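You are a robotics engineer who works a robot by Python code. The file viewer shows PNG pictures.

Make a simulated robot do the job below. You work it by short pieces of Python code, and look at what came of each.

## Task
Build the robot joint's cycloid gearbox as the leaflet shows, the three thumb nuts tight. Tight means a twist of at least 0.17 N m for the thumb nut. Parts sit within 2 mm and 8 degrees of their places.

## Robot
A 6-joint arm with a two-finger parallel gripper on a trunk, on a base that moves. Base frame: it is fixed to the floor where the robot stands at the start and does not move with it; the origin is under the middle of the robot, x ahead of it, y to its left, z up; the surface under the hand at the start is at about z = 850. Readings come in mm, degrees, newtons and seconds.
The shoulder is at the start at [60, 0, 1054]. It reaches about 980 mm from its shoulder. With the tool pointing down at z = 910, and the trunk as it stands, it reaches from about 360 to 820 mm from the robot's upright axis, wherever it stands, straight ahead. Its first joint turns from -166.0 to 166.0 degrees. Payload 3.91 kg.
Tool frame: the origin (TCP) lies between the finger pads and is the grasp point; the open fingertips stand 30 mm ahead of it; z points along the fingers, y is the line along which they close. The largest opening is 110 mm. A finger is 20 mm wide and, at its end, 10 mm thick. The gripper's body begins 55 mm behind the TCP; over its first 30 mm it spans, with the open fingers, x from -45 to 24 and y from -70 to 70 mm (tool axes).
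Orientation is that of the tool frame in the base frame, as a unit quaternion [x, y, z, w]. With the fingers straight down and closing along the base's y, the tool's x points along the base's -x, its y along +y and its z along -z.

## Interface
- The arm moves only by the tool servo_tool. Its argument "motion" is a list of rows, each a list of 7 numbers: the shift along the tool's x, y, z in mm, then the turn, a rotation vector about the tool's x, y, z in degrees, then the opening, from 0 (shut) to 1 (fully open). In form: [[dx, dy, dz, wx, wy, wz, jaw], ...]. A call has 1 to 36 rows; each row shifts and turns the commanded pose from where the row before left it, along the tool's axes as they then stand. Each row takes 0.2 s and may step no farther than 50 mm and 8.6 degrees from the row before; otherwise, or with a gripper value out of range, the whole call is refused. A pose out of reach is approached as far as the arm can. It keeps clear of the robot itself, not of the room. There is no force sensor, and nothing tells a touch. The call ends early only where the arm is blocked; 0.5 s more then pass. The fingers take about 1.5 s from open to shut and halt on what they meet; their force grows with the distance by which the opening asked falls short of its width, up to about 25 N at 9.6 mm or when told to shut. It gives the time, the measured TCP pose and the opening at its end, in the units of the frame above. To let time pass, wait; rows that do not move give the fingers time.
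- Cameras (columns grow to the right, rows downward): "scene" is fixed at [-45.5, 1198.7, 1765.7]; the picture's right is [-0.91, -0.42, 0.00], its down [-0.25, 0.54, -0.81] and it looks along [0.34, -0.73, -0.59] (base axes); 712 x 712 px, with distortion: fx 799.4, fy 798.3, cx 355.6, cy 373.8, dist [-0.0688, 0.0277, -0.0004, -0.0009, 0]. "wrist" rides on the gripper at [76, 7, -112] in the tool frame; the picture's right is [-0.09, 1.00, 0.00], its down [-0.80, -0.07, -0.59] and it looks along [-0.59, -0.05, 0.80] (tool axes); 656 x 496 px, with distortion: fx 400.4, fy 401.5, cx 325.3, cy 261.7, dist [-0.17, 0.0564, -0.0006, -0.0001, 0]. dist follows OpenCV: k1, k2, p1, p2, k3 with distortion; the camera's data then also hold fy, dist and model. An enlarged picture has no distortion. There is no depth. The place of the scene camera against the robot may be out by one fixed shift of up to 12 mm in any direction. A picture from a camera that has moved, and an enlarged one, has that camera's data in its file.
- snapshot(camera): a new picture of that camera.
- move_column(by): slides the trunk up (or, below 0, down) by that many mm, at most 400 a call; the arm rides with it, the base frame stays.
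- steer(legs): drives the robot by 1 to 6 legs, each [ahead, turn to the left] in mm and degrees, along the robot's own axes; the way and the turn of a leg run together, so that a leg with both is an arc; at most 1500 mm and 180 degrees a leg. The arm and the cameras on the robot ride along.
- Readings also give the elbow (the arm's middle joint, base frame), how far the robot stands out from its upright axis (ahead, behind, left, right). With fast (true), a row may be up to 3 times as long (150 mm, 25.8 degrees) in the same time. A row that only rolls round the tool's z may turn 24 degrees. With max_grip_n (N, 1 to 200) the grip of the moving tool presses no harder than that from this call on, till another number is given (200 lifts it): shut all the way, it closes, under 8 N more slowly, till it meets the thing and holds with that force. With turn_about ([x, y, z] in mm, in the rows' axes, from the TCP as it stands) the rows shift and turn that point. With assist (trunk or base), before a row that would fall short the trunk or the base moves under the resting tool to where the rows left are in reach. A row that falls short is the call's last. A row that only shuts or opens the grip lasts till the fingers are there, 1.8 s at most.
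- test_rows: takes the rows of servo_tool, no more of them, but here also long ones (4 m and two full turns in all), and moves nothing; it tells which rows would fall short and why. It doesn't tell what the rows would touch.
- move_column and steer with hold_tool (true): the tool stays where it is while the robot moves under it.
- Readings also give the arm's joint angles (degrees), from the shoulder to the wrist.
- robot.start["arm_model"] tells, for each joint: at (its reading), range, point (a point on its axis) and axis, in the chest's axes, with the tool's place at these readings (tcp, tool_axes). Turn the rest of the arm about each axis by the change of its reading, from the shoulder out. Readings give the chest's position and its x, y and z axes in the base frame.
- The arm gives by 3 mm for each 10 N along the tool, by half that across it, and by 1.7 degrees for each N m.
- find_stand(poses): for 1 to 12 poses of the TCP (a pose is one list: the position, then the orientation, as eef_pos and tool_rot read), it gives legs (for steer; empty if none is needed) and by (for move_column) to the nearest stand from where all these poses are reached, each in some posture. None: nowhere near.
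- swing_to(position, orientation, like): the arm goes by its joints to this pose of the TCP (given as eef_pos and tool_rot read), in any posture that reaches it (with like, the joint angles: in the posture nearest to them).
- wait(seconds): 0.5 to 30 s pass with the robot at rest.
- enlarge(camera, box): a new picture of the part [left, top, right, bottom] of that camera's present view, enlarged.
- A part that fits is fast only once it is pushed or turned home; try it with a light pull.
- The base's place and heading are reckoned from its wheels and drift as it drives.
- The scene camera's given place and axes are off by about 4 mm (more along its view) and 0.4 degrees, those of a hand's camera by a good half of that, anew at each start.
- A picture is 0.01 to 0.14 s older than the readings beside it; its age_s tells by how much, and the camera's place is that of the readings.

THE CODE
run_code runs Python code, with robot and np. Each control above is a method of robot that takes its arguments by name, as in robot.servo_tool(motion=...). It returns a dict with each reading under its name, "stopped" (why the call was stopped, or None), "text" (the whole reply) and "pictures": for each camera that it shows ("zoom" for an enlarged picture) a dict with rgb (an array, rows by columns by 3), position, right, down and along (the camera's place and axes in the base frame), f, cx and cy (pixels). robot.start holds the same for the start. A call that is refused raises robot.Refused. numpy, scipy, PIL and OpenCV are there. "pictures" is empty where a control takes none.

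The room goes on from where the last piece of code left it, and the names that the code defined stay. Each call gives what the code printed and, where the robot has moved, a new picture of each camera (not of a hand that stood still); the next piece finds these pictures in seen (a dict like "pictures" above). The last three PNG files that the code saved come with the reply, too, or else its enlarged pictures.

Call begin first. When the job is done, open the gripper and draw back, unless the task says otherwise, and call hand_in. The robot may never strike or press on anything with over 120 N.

Request:
begin()

```text
The code runs in /workdir/runs/start0.
time: 0.0
eef_pos: [324.1, -351.2, 1175.6]
tool_rot: [0.0, 1.0, -0.001, 0.0]
width: 109.9
joint angles: [52.9, 5.2, 0.0, 101.3, 0.0, 73.5, -52.9]
elbow: [103.4, -56.5, 1448.2]
trunk travel left (down, up): [-479.0, 131.0]
robot x, y, heading: [1.0, -1.4, -0.0]
stands out: [379.0, 260.0, 263.0, 420.0]
chest position: [0.5, -0.5, 1054.0]
chest axes: [[1.0, 0.0, 0.0], [0.0, 1.0, 0.0], [0.0, 0.0, 1.0]]
at 0 s; pictures: scene, wrist
```

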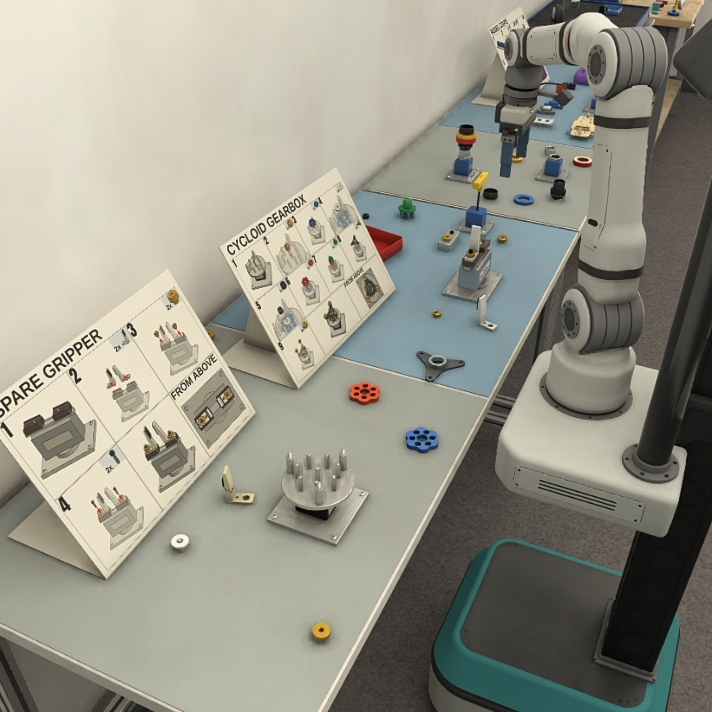

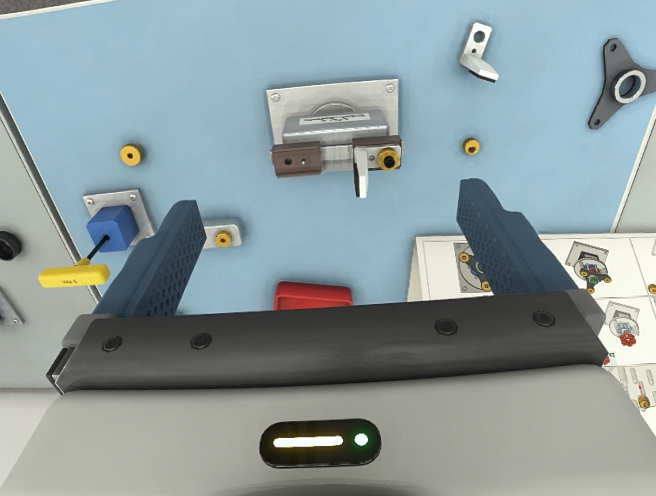

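```python
from PIL import Image
import json
def save(p,name):
    Image.fromarray(p['rgb']).save(name)
r=robot.enlarge(camera='scene',box=[215,160,405,395]); save(r['pictures']['zoom'],'a.png'); print(r['text'], r['pictures']['zoom']['rgb'].shape)
r=robot.enlarge(camera='scene',box=[230,330,490,590]); save(r['pictures']['zoom'],'b.png')
r=robot.enlarge(camera='scene',box=[340,150,560,370]); save(r['pictures']['zoom'],'c.png')
print({k:(v if k!='pictures' else None) for k,v in robot.start.items()})
print({k:v for k,v in robot.start['pictures']['wrist'].items() if k!='rgb'})
```

```text
3.01 times; it has an f, cx and cy of its own (712, 712, 3)
{'stopped': None, 'text': 'time: 0.0\neef_pos: [324.1, -351.2, 1175.6]\ntool_rot: [0.0, 1.0, -0.001, 0.0]\nwidth: 109.9\njoint angles: [52.9, 5.2, 0.0, 101.3, 0.0, 73.5, -52.9]\nelbow: [103.4, -56.5, 1448.2]\ntrunk travel left (down, up): [-479.0, 131.0]\nrobot x, y, heading: [1.0, -1.4, -0.0]\nstands out: [379.0, 260.0, 263.0, 420.0]\nchest position: [0.5, -0.5, 1054.0]\nchest axes: [[1.0, 0.0, 0.0], [0.0, 1.0, 0.0], [0.0, 0.0, 1.0]]', 'time': 0.0, 'eef_pos': [324.1, -351.2, 1175.6], 'tool_rot': [0.0, 1.0, -0.001, 0.0], 'width': 109.9, 'joint angles': [52.9, 5.2, 0.0, 101.3, 0.0, 73.5, -52.9], 'elbow': [103.4, -56.5, 1448.2], 'trunk travel left (down, up)': [-479.0, 131.0], 'robot x, y, heading': [1.0, -1.4, -0.0], 'stands out': [379.0, 260.0, 263.0, 420.0], 'chest position': [0.5, -0.5, 1054.0], 'chest axes': [[1.0, 0.0, 0.0], [0.0, 1.0, 0.0], [0.0, 0.0, 1.0]], 'pictures': None, 'arm_model': {'at': [52.93, 5.16, 0.0, 101.32, -0.01, 73.51, -52.92], 'range': [[-164.0, 164.0], [-84.0, 118.0], [0.0, 0.0], [2.0, 147.0], [-164.0, 164.0], [-115.0, 115.0], [-172.0, 172.0]], 'point': [[60.0, 0.0, -159.8], [60.0, 0.0, 0.2], [66.5, -8.6, 119.7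], [104.3, -58.7, 395.1], [179.2, -157.9, 397.8], [324.6, -350.4, 326.4], [324.6, -350.4, 256.4]], 'axis': [[0.0, 0.0, -1.0], [0.7979, 0.6028, 0.0], [0.0, 0.0, 0.0], [0.7979, 0.6028, 0.0], [0.578, -0.7651, -0.2837], [0.7979, 0.6028, -0.0002], [-0.0001, -0.0002, -1.0]], 'slides': [False, False, False, False, False, False, False], 'tcp': [324.6, -350.4, 121.4], 'tool_axes': [[-1.0, 0.0001, 0.0001], [0.0001, 1.0, -0.0002], [-0.0001, -0.0002, -1.0]]}}
{'position': array([ 249.9, -344.6, 1287.5]), 'right': array([ 8.840e-02,  9.961e-01, -7.000e-04]), 'down': array([ 0.8012, -0.0707,  0.5942]), 'along': array([ 0.5918, -0.0531, -0.8043]), 'f': 400.4, 'cx': 325.3, 'cy': 261.7, 'fy': 401.5, 'dist': array([-1.70e-01,  5.64e-02, -6.00e-04, -1.00e-04,  0.00e+00]), 'model': 'radial', 'age_s': 0.115}
at 0 s; pictures: a.png, b.png, c.png
```

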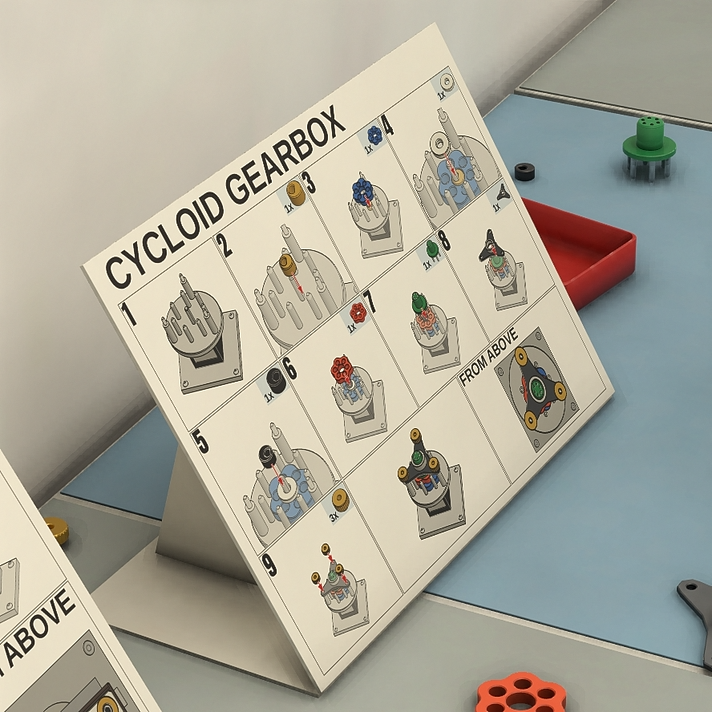

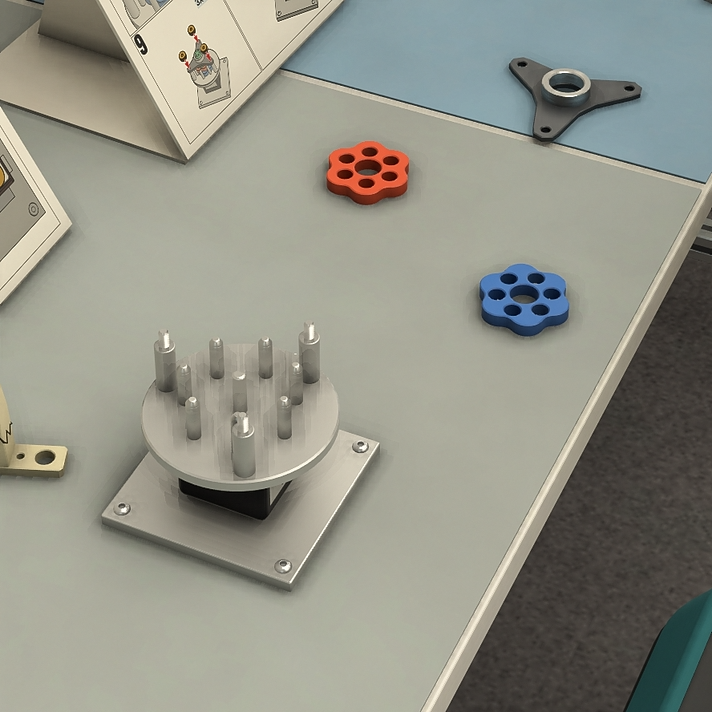

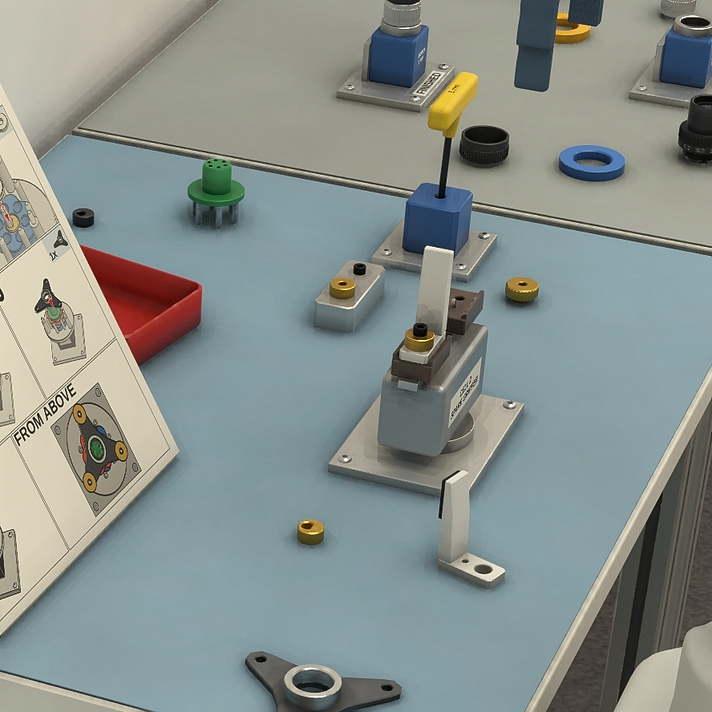

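```python
r=robot.enlarge(camera='scene',box=[225,205,325,305]); save(r['pictures']['zoom'],'a.png')
r=robot.enlarge(camera='scene',box=[290,170,390,270]); save(r['pictures']['zoom'],'b.png')
r=robot.enlarge(camera='scene',box=[275,260,395,380]); save(r['pictures']['zoom'],'c.png')
print({k:v for k,v in robot.start['pictures']['scene'].items() if k!='rgb'})
```

```text
{'position': array([ -45.5, 1198.7, 1765.7]), 'right': array([-0.9069, -0.4214,  0.    ]), 'down': array([-0.2488,  0.5354, -0.8072]), 'along': array([ 0.3401, -0.732 , -0.5903]), 'f': 799.4, 'cx': 355.6, 'cy': 373.8, 'fy': 798.3, 'dist': array([-0.0688,  0.0277, -0.0004, -0.0009,  0.    ]), 'model': 'radial', 'age_s': 0.127}
at 0 s; pictures: a.png, b.png, c.png
```

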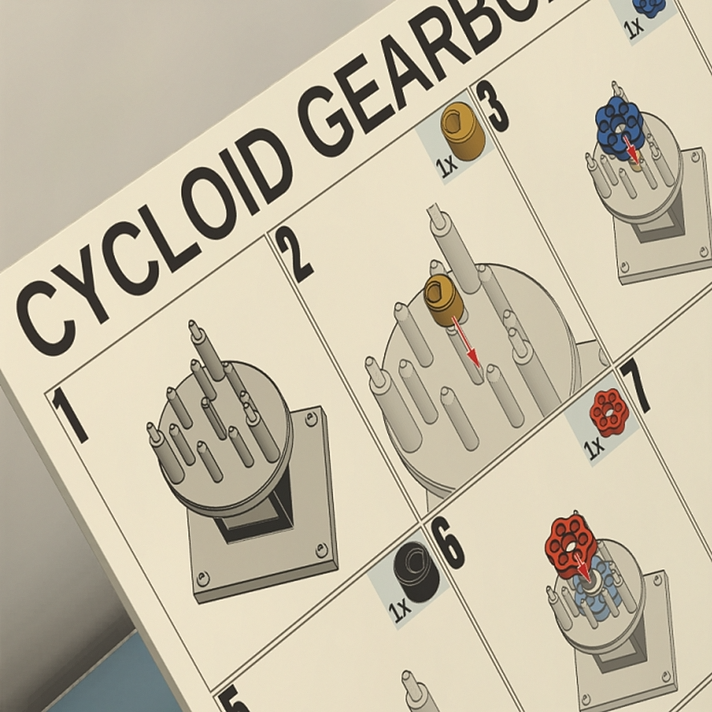

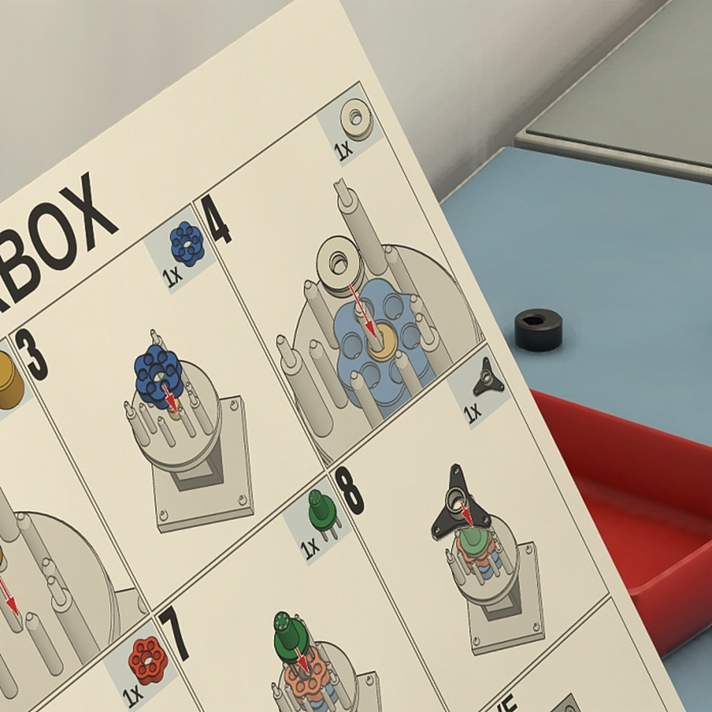

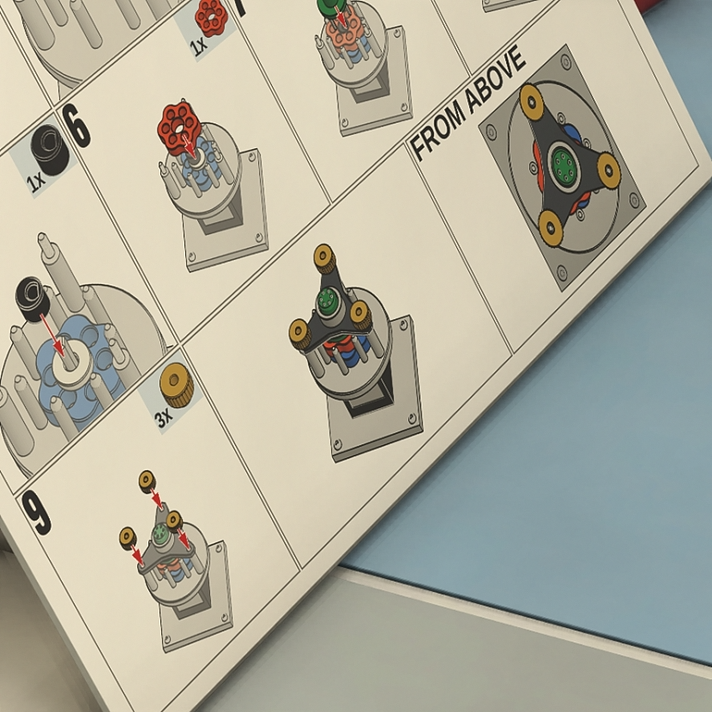

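```python
import cv2, time
from scipy.spatial.transform import Rotation as Rot
np.set_printoptions(precision=2,suppress=True,linewidth=160)
def Kd(p):
    K=np.array([[p['f'],0,p['cx']],[0,p.get('fy',p['f']),p['cy']],[0,0,1.]])
    d=np.array(p['dist'],float) if p.get('dist') is not None else np.zeros(5)
    return K,d
def camR(p): return np.array([p['right'],p['down'],p['along']],float).T
def ray(p,uv):
    K,d=Kd(p)
    uv=np.array(uv,float).reshape(-1,1,2)
    n=cv2.undistortPointsIter(uv,K,d,None,None,(cv2.TERM_CRITERIA_COUNT|cv2.TERM_CRITERIA_EPS,50,1e-9)).reshape(-1,2)
    v=np.c_[n,np.ones(len(n))]@camR(p).T
    return v/np.linalg.norm(v,axis=1,keepdims=True)
def onz(p,uv,z):
    v=ray(p,uv); o=np.array(p['position'],float)
    t=(z-o[2])/v[:,2]
    out=o+v*t[:,None]
    return out[0] if len(out)==1 else out
def proj(p,P):
    K,d=Kd(p)
    P=np.array(P,float).reshape(-1,3)
    c=(P-np.array(p['position']))@camR(p)
    uv,_=cv2.projectPoints(c,np.zeros(3),np.zeros(3),K,d)
    uv=uv.reshape(-1,2)
    return uv[0] if len(uv)==1 else uv
S0=robot.start['pictures']['scene']; W0=robot.start['pictures']['wrist']
for n,uv,z in [('brass',(437,314),855),('blue',(422,438),858),('red',(364,392),858),('white',(180,541),855),('black',(365,215),858),('green',(407,215),855),('cover',(438,362),858),('nutA',(321,630),858),('nutB',(502,238),858),('nutC',(211,333),858),('base corner',(336,545),850),('bc2',(369,495),850),('bc3',(268,521),850),('plate',(318,483),900),
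 ('table edge1',(328,711),850),('table edge 2',(489,398),850),('edge3',(580,232),850),('leaf1 a',(298,389),850),('leaf1 b',(397,291),850),('leaf1 c',(222,360),850),('leaf2 a',(106,579),850),('leaf2 b',(257,412),850),('leaf2 c',(9,538),850),('back',(215,321),850),('back2',(360,191),850),('leftend',(0,628),850),('leftend2',(165,711),850)]:
    print(n,onz(S0,uv,z))
for n,uv,z in [('brass',(471,146),858),('nutB',(131,154),858),('cover',(629,86),860)]:
    print(n,onz(W0,uv,z))
```

```text
brass [ 412.26 -202.54  855.  ]
blue [293.37 195.91 858.  ]
red [438.99 118.74 858.  ]
white [538.95 568.63 855.  ]
black [ 755.77 -585.18  858.  ]
green [ 657.17 -638.51  855.  ]
cover [347.18 -30.79 858.  ]
nutA [273.44 622.29 858.  ]
nutB [ 387.34 -609.11  858.  ]
nutC [809.65  69.32 858.  ]
base corner [324.66 471.84 850.  ]
bc2 [323.07 354.17 850.  ]
bc3 [441.96 472.37 850.  ]
plate [385.22 409.67 900.  ]
table edge1 [214.15 720.61 850.  ]
table edge 2 [223.81  27.75 850.  ]
edge3 [ 217.34 -746.48  850.  ]
leaf1 a [560.33 153.35 850.  ]
leaf1 b [ 531.05 -264.66  850.  ]
leaf1 c [742.87 133.01 850.  ]
leaf2 a [597.14 672.17 850.  ]
leaf2 b [595.29 246.08 850.  ]
leaf2 c [783.34 673.73 850.  ]
back [835.36  16.2  850.  ]
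back2 [ 841.6  -740.47  850.  ]
leftend [674.43 803.8  850.  ]
leftend2 [397.14 807.15 850.  ]
brass [ 418.6  -194.12  858.  ]
nutB [ 391.47 -584.35  858.  ]
cover [356.35 -20.38 860.  ]
at 0 s; pictures: none, as the robot has not moved
```

```python
r=robot.enlarge(camera='scene',box=[260,435,380,555]); save(r['pictures']['zoom'],'a.png')
r=robot.enlarge(camera='scene',box=[150,270,290,410]); save(r['pictures']['zoom'],'b.png')
r=robot.enlarge(camera='scene',box=[150,480,350,680]); save(r['pictures']['zoom'],'c.png')
```

```text
at 0 s; pictures: a.png, b.png, c.png
```

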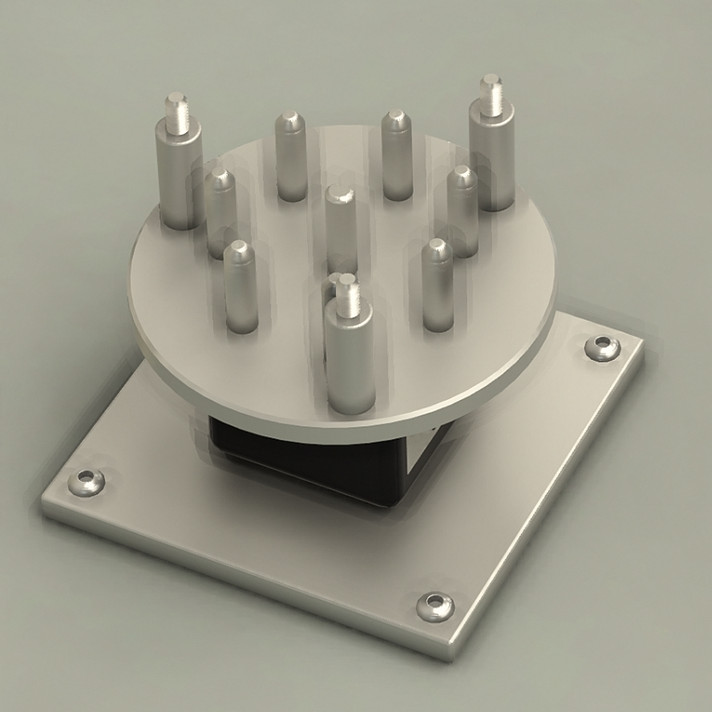

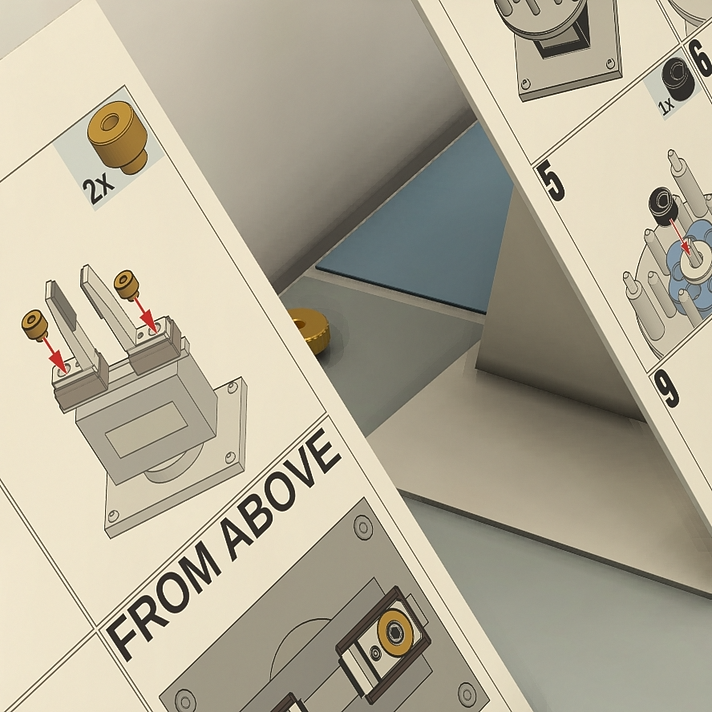

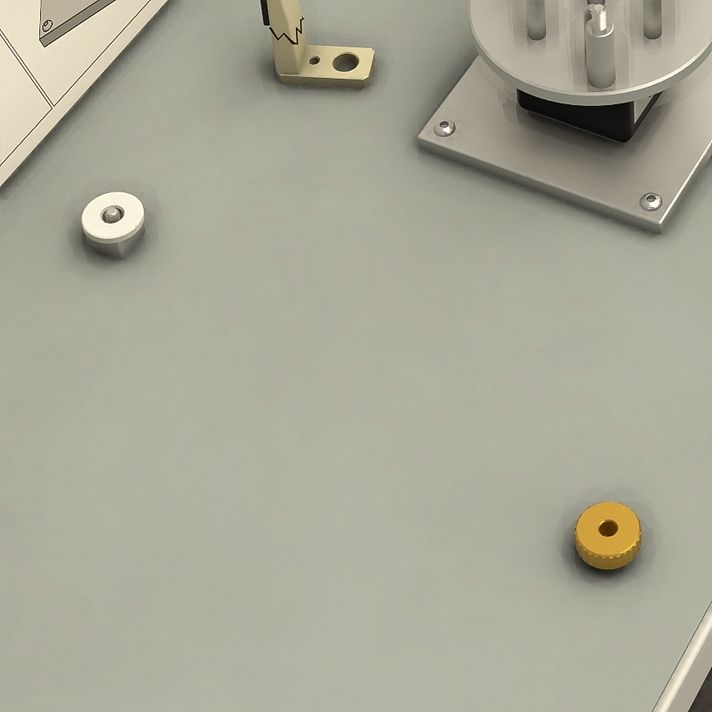

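```python
def onplane(p,uv,P0,n):
    v=ray(p,uv)[0]; o=np.array(p['position'],float); n=np.array(n,float)
    return o+v*((np.array(P0)-o)@n)/(v@n)
print(onplane(S0,(219,247),(560,153,850),(0.069,0.998,0)), onplane(S0,(333,168),(531,-265,850),(0.069,0.998,0)))
print(onplane(S0,(170,269),(595,246,850),(0,1,0)))
R0=np.diag([-1.,1,-1])
def Ryaw(yaw,tilt=0,roll=0):
    # tilt>0: fingers lean toward the camera's side (camera looks more straight down)
    return (Rot.from_euler('z',yaw,degrees=True)*Rot.from_matrix(R0)*Rot.from_euler('y',tilt,degrees=True)*Rot.from_euler('x',roll,degrees=True)).as_matrix()
class St: pass
st=St(); st.r=robot.start; st.jaw=1.0
def upd(r):
    st.r=r; return r
def cur():
    return np.array(st.r['eef_pos'],float), Rot.from_quat(st.r['tool_rot']).as_matrix()
def rows_between(p0,Ra,p1,Rb,jaw,step=40,astep=8,nmin=1):
    rv=Rot.from_matrix(Ra.T@Rb).as_rotvec()
    n=int(max(nmin,np.ceil(np.linalg.norm(p1-p0)/step),np.ceil(np.degrees(np.linalg.norm(rv))/astep)))
    rows=[]; R=Ra.copy(); d=(p1-p0)/n; dR=Rot.from_rotvec(rv/n).as_matrix()
    for i in range(n):
        rows.append([float(x) for x in list(R.T@d)+list(np.degrees(rv/n))+[jaw]]); R=R@dR
    return rows
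def show(r=None):
    r=r or st.r
    p=np.array(r['eef_pos']);R=Rot.from_quat(r['tool_rot']).as_matrix()
    print('t',r['time'],'pos',p,'yaw %.2f'%np.degrees(np.arctan2(-R[0,1],R[1,1])),'z',np.round(R[:,2],3).tolist(),'w',r['width'],'J',r['joint angles'],'stopped',r['stopped'])
p,R=cur()
print(robot.test_rows(motion=rows_between(p,R,np.array([330,380,1175.]),Ryaw(0),1.0,step=400,astep=90))['text'])
```

```text
[ 713.2   142.41 1111.18] [ 693.46 -276.23 1110.68]
[ 744.83  246.   1111.17]
would fall short: row 1, 2 (row 1: the arm would meet the robot's body; short by 98.0 mm and 0.0 degrees; another posture of the arm reaches the last pose; with assist the robot looks for a place from which the rows are in reach)
at 0 s; pictures: scene, wrist
```

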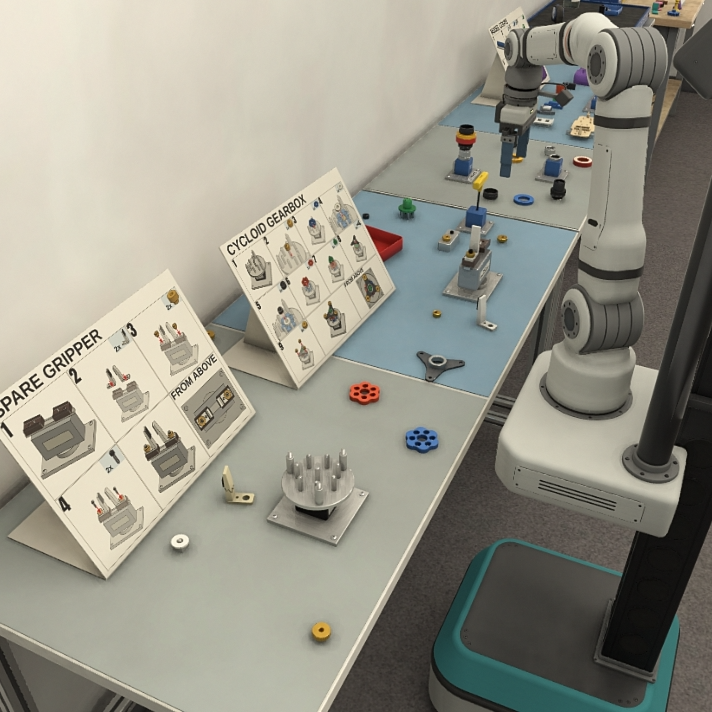

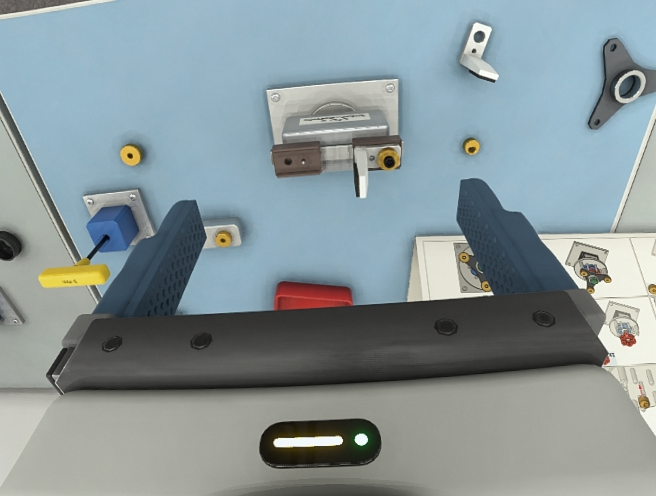

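```python
def run(rows,**kw):
    r=None
    for i in range(0,len(rows),36):
        r=upd(robot.servo_tool(motion=rows[i:i+36],**kw))
        if r['stopped']: print('STOPPED',r['stopped']); break
    return r
def path(wps,jaw=None,step=40,astep=8,test=True,**kw):
    if jaw is not None: st.jaw=jaw
    p,R=cur(); rows=[]
    for (p1,R1) in wps:
        p1=np.array(p1,float); rows+=rows_between(p,R,p1,R1,st.jaw,step,astep); p,R=p1,R1
    if test and len(rows)<=36:
        t=robot.test_rows(motion=rows)['text']
        if 'would fall short' in t and 'row' in t.split('would fall short')[1][:8]:
            print('NOT MOVED',t); return None
    return run(rows,**kw)
def goto(p,R=None,**kw):
    if R is None: R=cur()[1]
    return path([(p,R)],**kw)
r=path([([450,-250,1200],Ryaw(0,-5)),([520,-60,1200],Ryaw(-4,-18))]); show(); print(r['text'])
```

```text
t 2.6 pos [ 521.4  -56.9 1202.5] yaw -3.94 z [0.31, -0.021, -0.951] w 109.9 J [7.6, -0.7, 0.0, 105.3, 1.3, 57.4, -4.0] stopped None
time: 2.6
eef_pos: [521.4, -56.9, 1202.5]
tool_rot: [0.034, 0.987, -0.005, 0.157]
width: 109.9
joint angles: [7.6, -0.7, 0.0, 105.3, 1.3, 57.4, -4.0]
elbow: [94.4, -6.0, 1454.8]
joints allow a turn about the tool's z of: [170.0, -160.0]
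trunk travel left (down, up): [-479.0, 131.0]
robot x, y, heading: [1.0, -1.4, -0.0]
stands out: [547.0, 260.0, 263.0, 263.0]
chest position: [0.7, -0.5, 1054.0]
chest axes: [[1.0, 0.0, -0.0003], [0.0, 1.0, 0.0], [0.0003, 0.0, 1.0]]
at 3 s; pictures: scene, wrist
```

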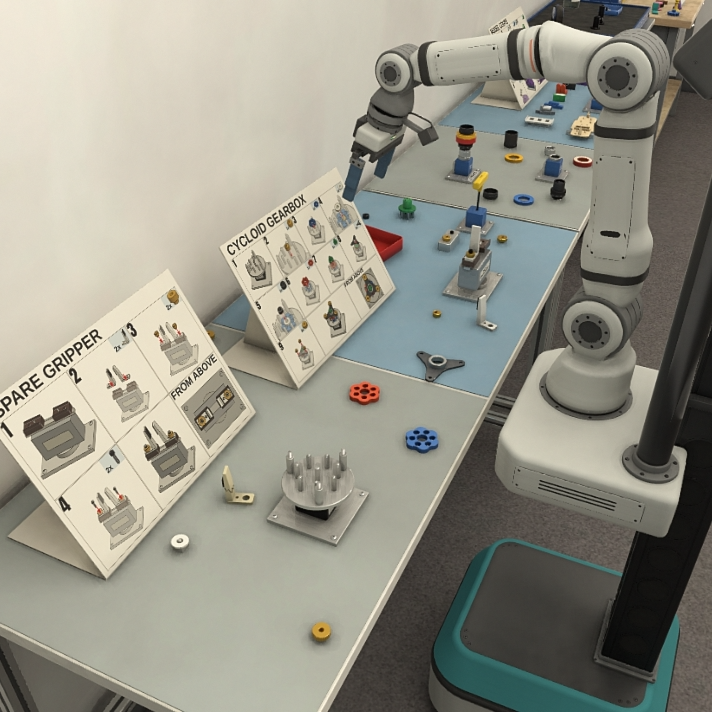

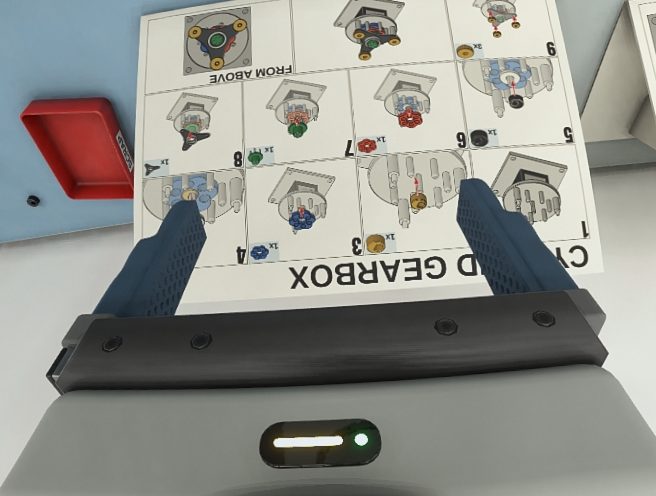

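```python
def zoom(box,name=None,cam='wrist',rot=False):
    r=robot.enlarge(camera=cam,box=[int(round(b)) for b in box]); z=r['pictures']['zoom']
    if name: Image.fromarray(z['rgb'][::-1,::-1] if rot else z['rgb']).save(name)
    return z
upd(robot.wait(seconds=0.5)); show()
zoom([130,0,430,150],'a.png',rot=True).keys()
zoom([350,0,590,260],'b.png',rot=True)
z=zoom([130,70,370,270],'c.png',rot=True); print(z['rgb'].shape,{k:v for k,v in z.items() if k!='rgb'})
```

```text
t 3.2 pos [ 520.7  -58.6 1203.3] yaw -4.03 z [0.311, -0.019, -0.95] w 109.9 J [7.8, -0.7, 0.0, 105.3, 1.6, 57.3, -4.4] stopped None
(502, 656, 3) {'position': array([ 414.7,  -45.8, 1285.2]), 'right': array([0.15, 0.99, 0.03]), 'down': array([ 0.57, -0.11,  0.81]), 'along': array([ 0.81, -0.11, -0.58]), 'f': 933.4, 'cx': 519.8, 'cy': 481.4, 'age_s': 0.131}
at 3 s; pictures: scene, wrist, a.png, b.png, c.png
```

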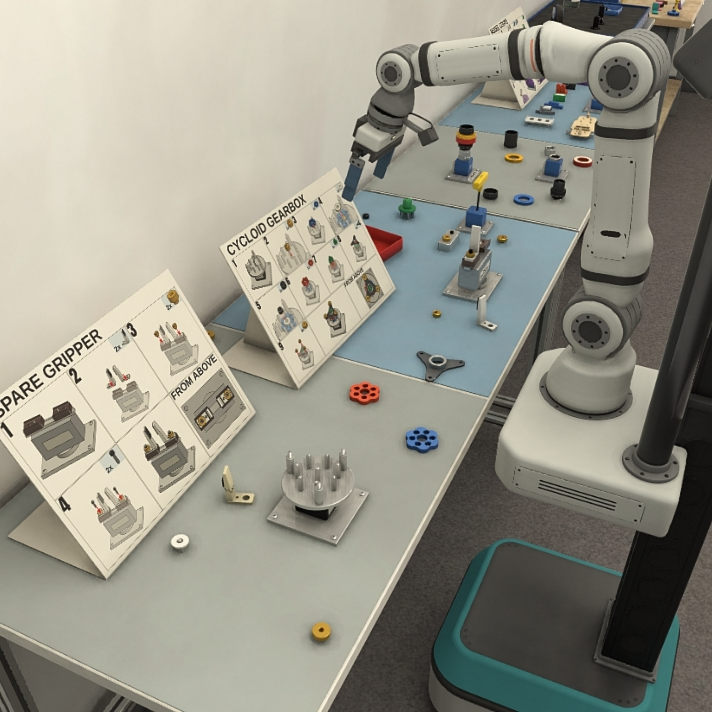

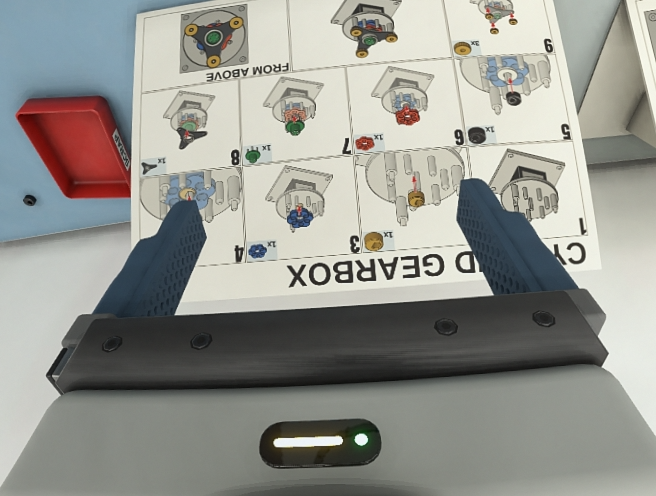

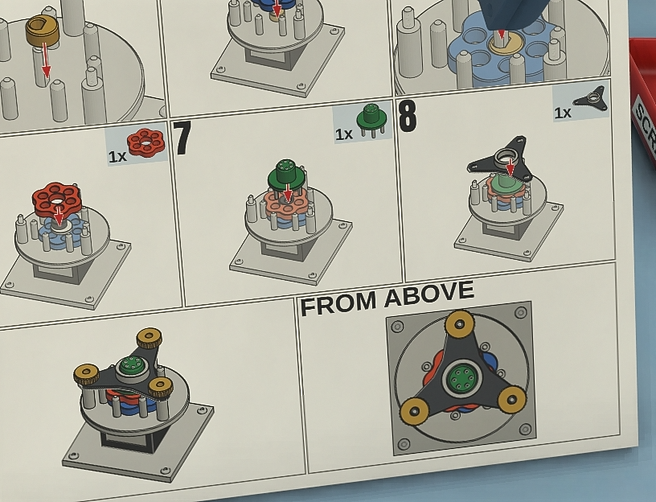

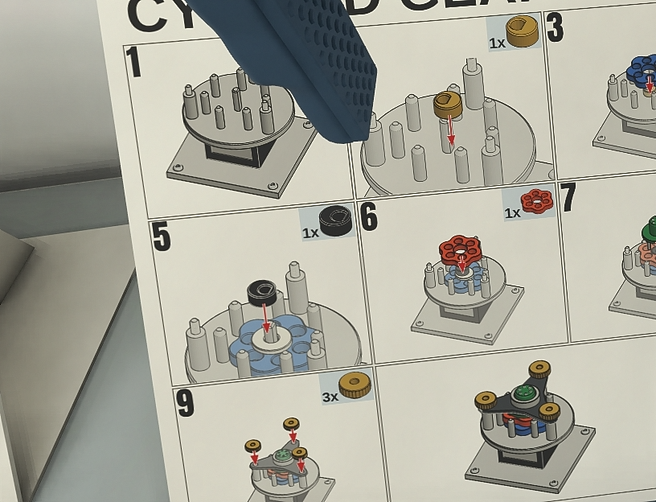

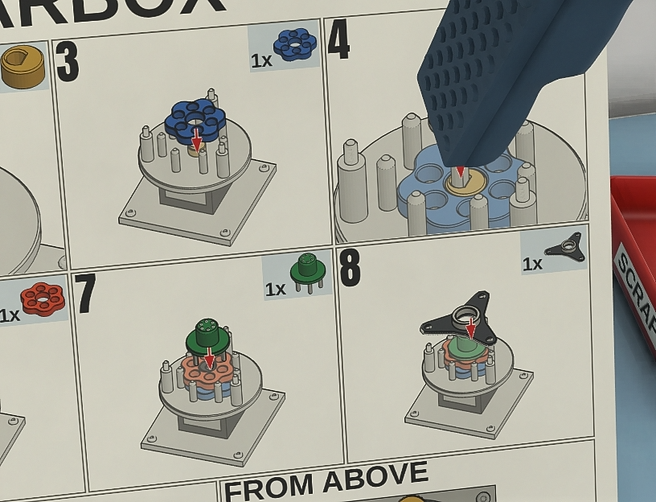

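```python
zoom([165,0,265,80],'a.png',rot=True)
zoom([355,150,475,255],'b.png',rot=True)
z=zoom([455,50,565,150],'c.png',rot=True)
```

```text
at 3 s; pictures: a.png, b.png, c.png
```

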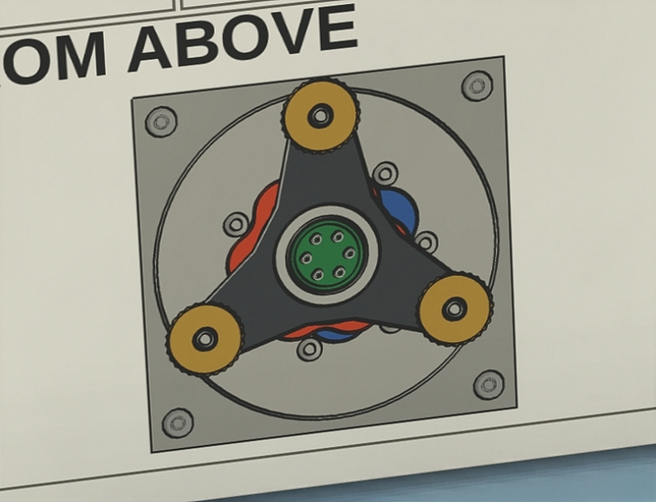

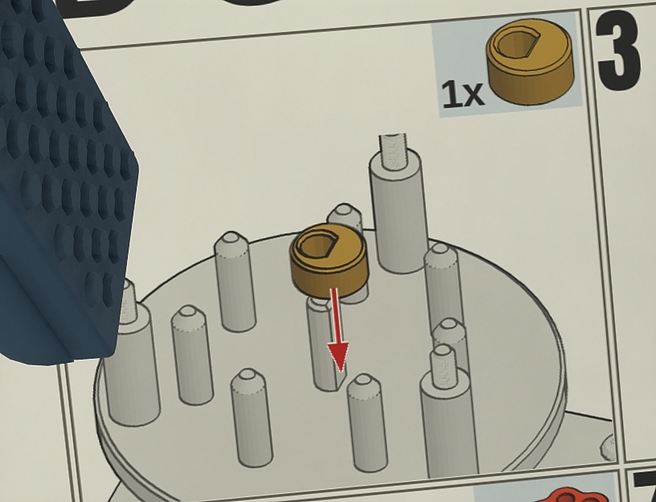

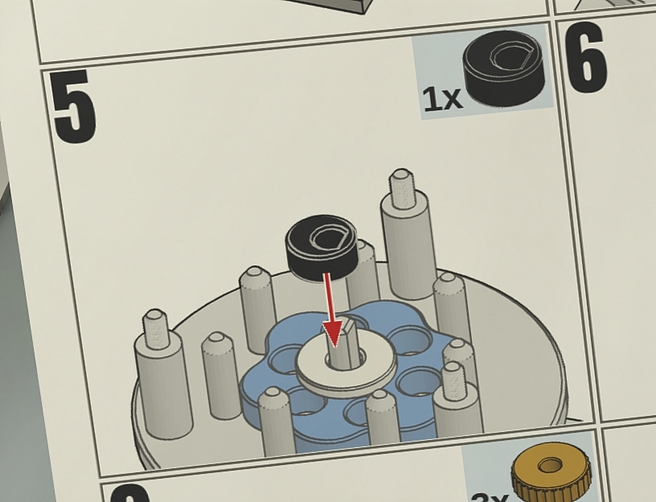

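```python
def settle(t=0.6):
    return upd(robot.wait(seconds=t))
views=[]
def snap(tag=None):
    r=robot.snapshot(camera='wrist'); w=r['pictures']['wrist']
    w['tcp'],w['R']=cur(); w['tag']=tag; w['J']=st.r['joint angles']
    views.append(w); return w
r=path([([460,100,1170],Ryaw(10,0)),([400,300,1120],Ryaw(35,0)),([385,412,1060],Ryaw(45,0))]); show(); settle(); show(); settle(); show()
w=snap('gb'); print(w['position'],w['R'].T@(w['position']-w['tcp']))
```

```text
t 6.6 pos [ 383.3  410.7 1056.9] yaw 45.03 z [-0.005, -0.004, -1.0] w 109.9 J [-51.7, 21.7, 0.0, 97.9, 0.2, 60.7, 6.7] stopped None
t 7.2 pos [ 383.4  410.5 1056.9] yaw 45.03 z [-0.005, -0.004, -1.0] w 109.9 J [-51.7, 21.6, 0.0, 98.0, 0.3, 60.6, 6.6] stopped None
t 7.8 pos [ 383.4  410.4 1057. ] yaw 45.03 z [-0.005, -0.004, -1.0] w 109.9 J [-51.7, 21.6, 0.0, 98.0, 0.3, 60.6, 6.7] stopped None
[ 326.3  360.3 1169.2] [  76.51    5.04 -111.72]
at 8 s; pictures: scene, wrist
```

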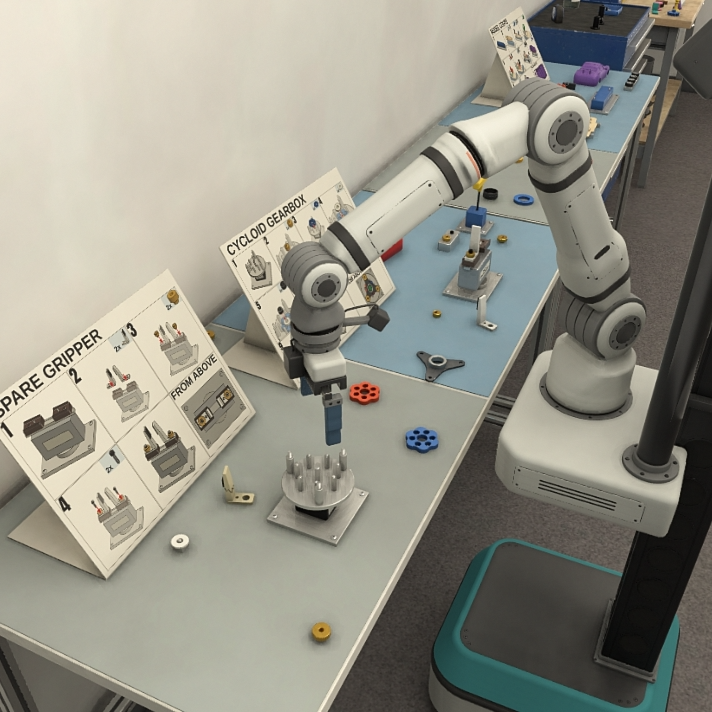

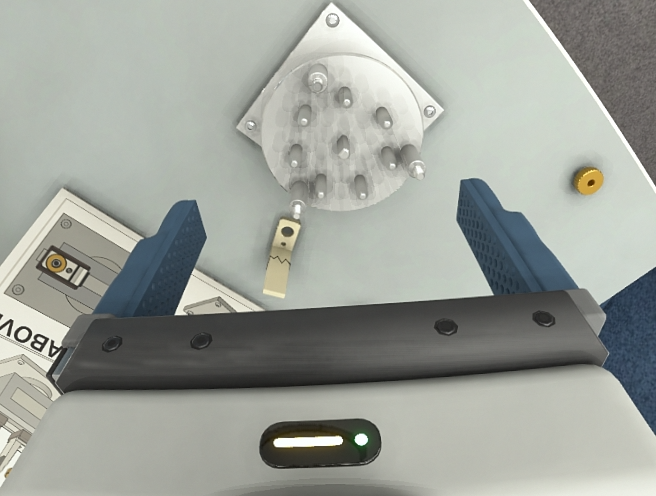

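```python
st.cp,st.cR=cur()
def apply_rows(p,R,rows):
    for r in rows:
        p=p+R@np.array(r[:3]); R=R@Rot.from_rotvec(np.radians(r[3:6])).as_matrix()
    return p,R
def run(rows,**kw):
    r=None
    for i in range(0,len(rows),36):
        r=upd(robot.servo_tool(motion=rows[i:i+36],**kw))
        st.cp,st.cR=apply_rows(st.cp,st.cR,rows[i:i+36])
        if r['stopped']:
            print('STOPPED',r['stopped']); st.cp,st.cR=cur(); break
    return r
def path(wps,jaw=None,step=40,astep=8,test=True,**kw):
    if jaw is not None: st.jaw=jaw
    p,R=st.cp,st.cR; rows=[]
    for (p1,R1) in wps:
        p1=np.array(p1,float); rows+=rows_between(p,R,p1,R1,st.jaw,step,astep); p,R=p1,R1
    if test and len(rows)<=36:
        t=robot.test_rows(motion=rows)['text']
        if 'would fall short: row' in t:
            raise RuntimeError('NOT MOVED '+t)
    return run(rows,**kw)
def goto(p,R=None,**kw):
    if R is None: R=st.cR
    return path([(p,R)],**kw)
def err():
    p,R=cur(); return p-st.cp, np.degrees(Rot.from_matrix(R@st.cR.T).as_rotvec())
def snap(tag=None):
    r=robot.snapshot(camera='wrist'); w=r['pictures']['wrist']
    w['tcp'],w['R']=cur(); w['cp']=st.cp.copy(); w['cR']=st.cR.copy(); w['tag']=tag; w['J']=st.r['joint angles']
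    views.append(w); return w
def zoomP(P,half,name=None,w=None):
    # enlarge round a world point; half = half width in px
    w=w or views[-1]
    u,v=proj(w,P); hv=half*496/656
    u=min(max(u,half),656-half); v=min(max(v,hv),496-hv)
    z=zoom([u-half,v-hv,u+half,v+hv],name)
    for k in ('tcp','R','cp','cR','J'): z[k]=w[k]
    return z
G=np.array([388,418,920.])
gv=[]
for yaw,z,tilt in [(45,1020,0),(0,1020,0),(-45,1020,0),(45,1020,0),(90,1020,0),(135,1020,0),(90,1020,0),(45,1020,0)]:
    goto([388,418,z],Ryaw(yaw,tilt)); settle(1.0); w=snap('gb'); e=err()
    print(yaw,'err',e[0],e[1],'cam in tool',w['R'].T@(w['position']-w['tcp']),'cam in cmd',w['cR'].T@(w['position']-w['cp']), np.degrees(Rot.from_matrix(w['cR'].T@camR(w)).as_rotvec()),np.degrees(Rot.from_matrix(w['R'].T@camR(w)).as_rotvec()))
    gv.append((w,zoomP(G,140)))
save(gv[0][1],'a.png');save(gv[2][1],'b.png');save(gv[5][1],'c.png')
```

```text
45 err [ 1.7  0.3 -0.5] [ 0.3  -0.12 -0.08] cam in tool [  75.79    6.79 -112.68] cam in cmd [  74.95    5.66 -111.8 ] [-27.82 -30.3   91.63] [-27.5  -30.14  91.56]
0 err [0.6 2.4 1.3] [ 0.   -0.23  0.34] cam in tool [  75.03    4.25 -111.2 ] cam in cmd [  74.9    6.2 -112.2] [-27.85 -30.17  91.11] [-27.59 -30.11  91.48]
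-45 err [0.6 1.9 0.9] [ 0.36 -0.03  0.33] cam in tool [  74.18    5.7  -110.87] cam in cmd [  74.67    6.51 -112.1 ] [-27.66 -29.76  91.28] [-27.58 -30.25  91.47]
45 err [-0.1  0.8 -0.3] [ 0.3  -0.12  0.18] cam in tool [  76.12    5.22 -112.29] cam in cmd [  76.23    5.37 -111.6 ] [-27.9  -30.34  91.34] [-27.53 -30.27  91.52]
90 err [ 0.6  0.5 -0.5] [ 0.16  0.16 -0.  ] cam in tool [  76.88    6.02 -112.2 ] cam in cmd [  76.7    5.1 -111.5] [-27.85 -30.31  91.36] [-27.6  -30.32  91.33]
135 err [-0.8  0.4  0. ] [ 0.02 -0.26  0.08] cam in tool [  76.12    6.23 -111.9 ] cam in cmd [  74.95    6.79 -112.1 ] [-27.36 -30.07  91.47] [-27.63 -30.07  91.58]
90 err [-0.1 -0.1  0.3] [ 0.24 -0.24  0.16] cam in tool [  77.31    6.25 -111.26] cam in cmd [  77.9    6.6 -111.2] [-27.5  -30.66  91.3 ] [-27.45 -30.33  91.58]
45 err [1.3 0.7 0.1] [ 0.26 -0.02  0.03] cam in tool [  76.2     7.08 -111.34] cam in cmd [  75.17    6.29 -111.2 ] [-27.83 -30.24  91.43] [-27.54 -30.23  91.43]
at 28 s; pictures: scene, wrist, a.png, b.png, c.png
```

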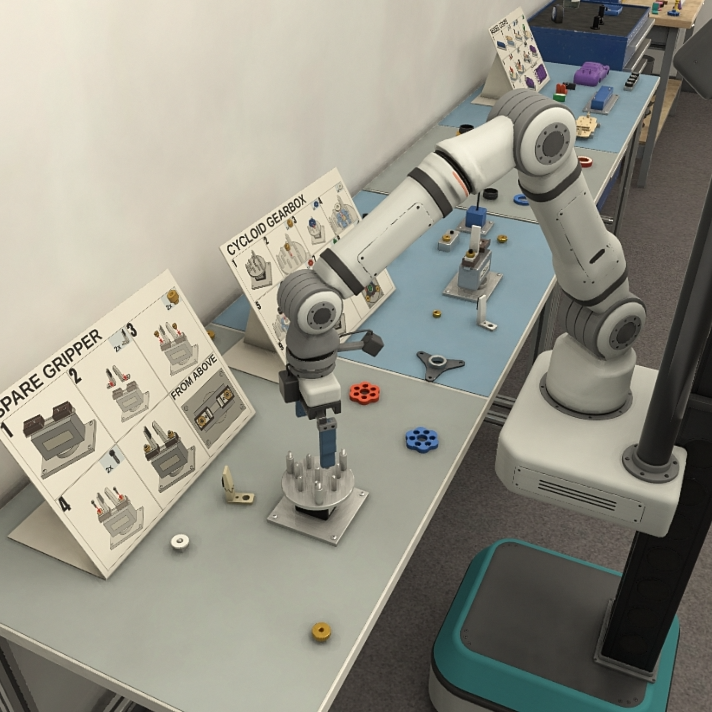

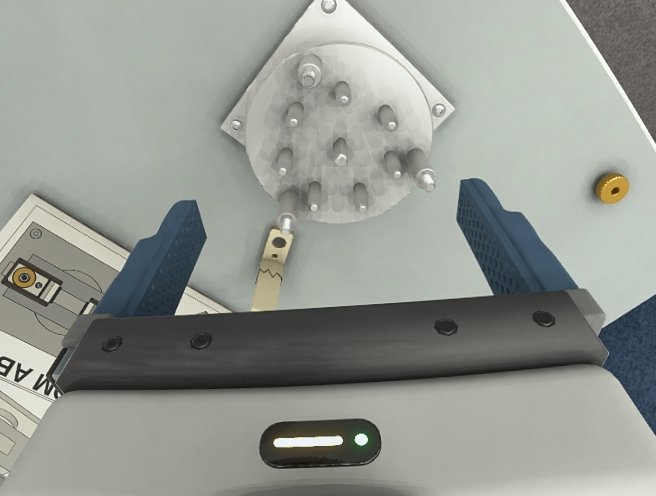

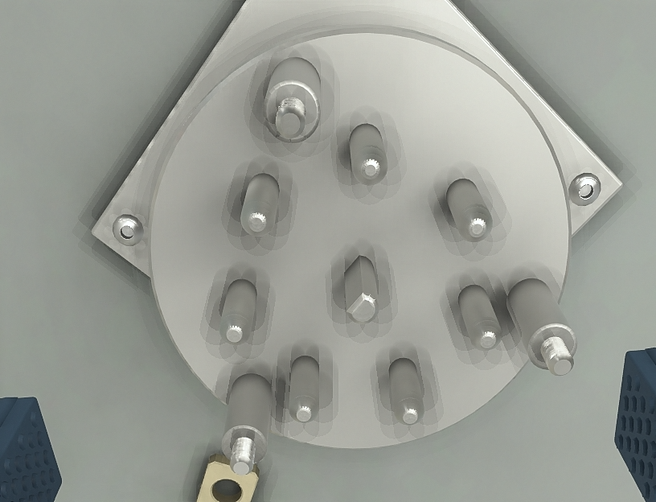

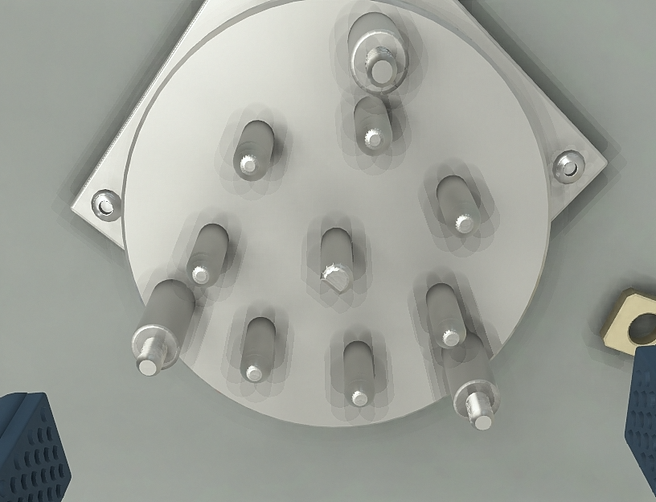

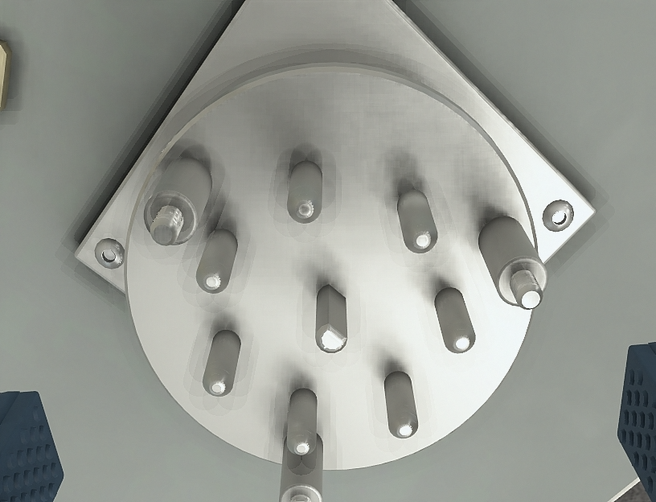

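```python
from scipy.optimize import least_squares
picks={0:dict(pin=[(371,167),(478,227),(488,339),(410,414),(303,413),(234,333),(257,222)],stud=[(290,123),(562,366),(241,467)],screw=[(127,231),(586,189)]),
2:dict(pin=[(373,139),(464,224),(450,338),(359,398),(254,373),(200,274),(249,166)],stud=[(382,70),(483,422),(148,368)],screw=[(104,204),(570,167)]),
5:dict(pin=[(305,210),(423,240),(461,343),(405,430),(302,448),(219,390),(213,282)],stud=[(164,226),(531,298)],screw=[(109,254),(560,215)])}
def ring(cx,cy,r,ph,z,n): 
    a=np.radians(ph)+np.arange(n)*2*np.pi/n
    return np.c_[cx+r*np.cos(a),cy+r*np.sin(a),np.full(n,z)]
for z in (925,935,945):
    print(z,[onz(gv[k][1],picks[k]['pin'],z).mean(0)[:2] for k in picks])
for k in picks:
    P=onz(gv[k][1],picks[k]['pin'],935); c=P.mean(0); d=P-c
    print(np.hypot(d[:,0],d[:,1]),np.degrees(np.arctan2(d[:,1],d[:,0])))
    d=onz(gv[k][1],picks[k]['stud'],950)-c;print(np.hypot(d[:,0],d[:,1]),np.degrees(np.arctan2(d[:,1],d[:,0])))
    d=onz(gv[k][1],picks[k]['screw'],858)-c;print(np.hypot(d[:,0],d[:,1]),np.degrees(np.arctan2(d[:,1],d[:,0])))
```

```text
925 [array([389.2 , 430.64]), array([390.13, 417.82]), array([375.75, 430.45])]
935 [array([386.39, 427.66]), array([387.7, 420.6]), array([378.67, 427.05])]
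945 [array([383.57, 424.68]), array([385.27, 423.38]), array([381.59, 423.66])]
[31.62 31.51 31.47 31.11 31.57 31.45 31.31] [-141.84  166.63  115.34   64.16   12.4   -38.7   -89.91]
[46.13 45.68 45.71] [-120.22  120.05   -0.61]
[70.62 70.66] [-45.12 134.91]
[31.33 31.3  31.29 31.32 31.2  31.33 31.13] [ 115.76   64.01   12.48  -38.76  -90.04 -142.05  167.06]
[46.39 45.67 45.44] [ 119.69    0.37 -120.24]
[70.64 70.76] [-135.86   45.05]
[31.43 31.6  31.17 31.26 31.37 31.47 31.34] [ -38.62  -90.02 -141.35  167.15  115.44   65.29   12.56]
[47.38 46.  ] [  -2.39 -118.95]
[70.72 70.76] [  44.27 -134.4 ]
at 28 s; pictures: none, as the robot has not moved
```

```python
G=np.array([383,423,930.])
CAMT=np.array([76,6.2,-111.8])
def viewpose(T,yaw,tilt,dist,roll=0,ang=20,side=0):
    # target seen along a ray 'ang' degrees off the tool's z, at distance dist from the camera
    R=Ryaw(yaw,tilt,roll)
    d=np.array([-np.sin(np.radians(ang)),np.sin(np.radians(side)),np.cos(np.radians(ang))]); d/=np.linalg.norm(d)
    return np.array(T)-R@(CAMT+d*dist),R
plan=[(45,0,300,0,14,0),(45,0,210,0,28,0),(45,0,230,0,18,20),(45,0,230,0,18,-20),(45,20,230,0,20,0),(45,-22,250,0,20,0),(45,0,240,20,20,0),(45,0,240,-20,20,0),(0,-15,240,0,20,0),(100,-15,240,0,20,0)]
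for yaw,tilt,dist,roll,ang,side in plan:
    p,R=viewpose(G,yaw,tilt,dist,roll,ang,side)
    tips=[p+R@np.array([0,s*65,30]) for s in (-1,1)]
    print(p,[t[2].round() for t in tips])
```

```text
[ 389.8   421.04 1109.29] [np.float64(1079.0), np.float64(1079.0)]
[ 371.41  402.64 1003.62] [np.float64(974.0), np.float64(974.0)]
[ 446.2   372.17 1025.17] [np.float64(995.0), np.float64(995.0)]
[ 340.94  477.43 1025.17] [np.float64(995.0), np.float64(995.0)]
[ 410.85  442.08 1028.95] [np.float64(1001.0), np.float64(1001.0)]
[ 348.54  379.77 1040.6 ] [np.float64(1013.0), np.float64(1013.0)]
[ 355.31  442.08 1038.99] [np.float64(1033.0), np.float64(989.0)]
[ 410.32  387.07 1034.75] [np.float64(984.0), np.float64(1029.0)]
[ 347.69  416.8  1038.28] [np.float64(1009.0), np.float64(1009.0)]
[ 395.24  389.3  1038.28] [np.float64(1009.0), np.float64(1009.0)]
at 28 s; pictures: none, as the robot has not moved
```

```python
plan[1]=(45,0,225,0,26,0)
for yaw,tilt,dist,roll,ang,side in plan:
    p,R=viewpose(G,yaw,tilt,dist,roll,ang,side)
    goto(p,R); settle(1.0); w=snap('gb'); e=err()
    print('err',e[0],e[1])
    gv.append((w,zoomP(G-[0,0,15],150*230/dist)))
def sheet(ims,name,cols=2,scale=1.0):
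    ims=[i['rgb'] if isinstance(i,dict) else i for i in ims]
    h=max(i.shape[0] for i in ims); w=max(i.shape[1] for i in ims)
    rows=(len(ims)+cols-1)//cols
    S=np.zeros((rows*h,cols*w,3),np.uint8)
    for k,i in enumerate(ims): S[(k//cols)*h:(k//cols)*h+i.shape[0],(k%cols)*w:(k%cols)*w+i.shape[1]]=i
    if scale!=1: S=cv2.resize(S,None,fx=scale,fy=scale,interpolation=cv2.INTER_AREA)
    Image.fromarray(S).save(name)
save(gv[10][1],'a.png');save(gv[11][1],'b.png');save(gv[13][1],'c.png')
```

```text
err [1.7  0.06 0.81] [ 0.26 -0.02  0.03]
err [1.32 0.19 0.97] [ 0.26 -0.02  0.03]
err [-2.2   1.73  2.63] [ 0.26 -0.02  0.03]
err [0.16 2.17 0.53] [ 0.15 -0.06  0.03]
err [-1.25  1.92 -0.75] [0.19 0.02 0.09]
err [ 0.16 -0.27  1.4 ] [-0.03 -0.24  0.04]
err [-0.71 -0.78  0.51] [ 0.28 -0.29  0.23]
err [2.58 1.43 0.45] [ 0.07 -0.3   0.07]
err [ 0.81 -0.4   1.52] [ 0.36 -0.17 -0.07]
err [0.66 0.4  0.22] [ 0.02 -0.2   0.2 ]
at 53 s; pictures: scene, wrist, a.png, b.png, c.png
```

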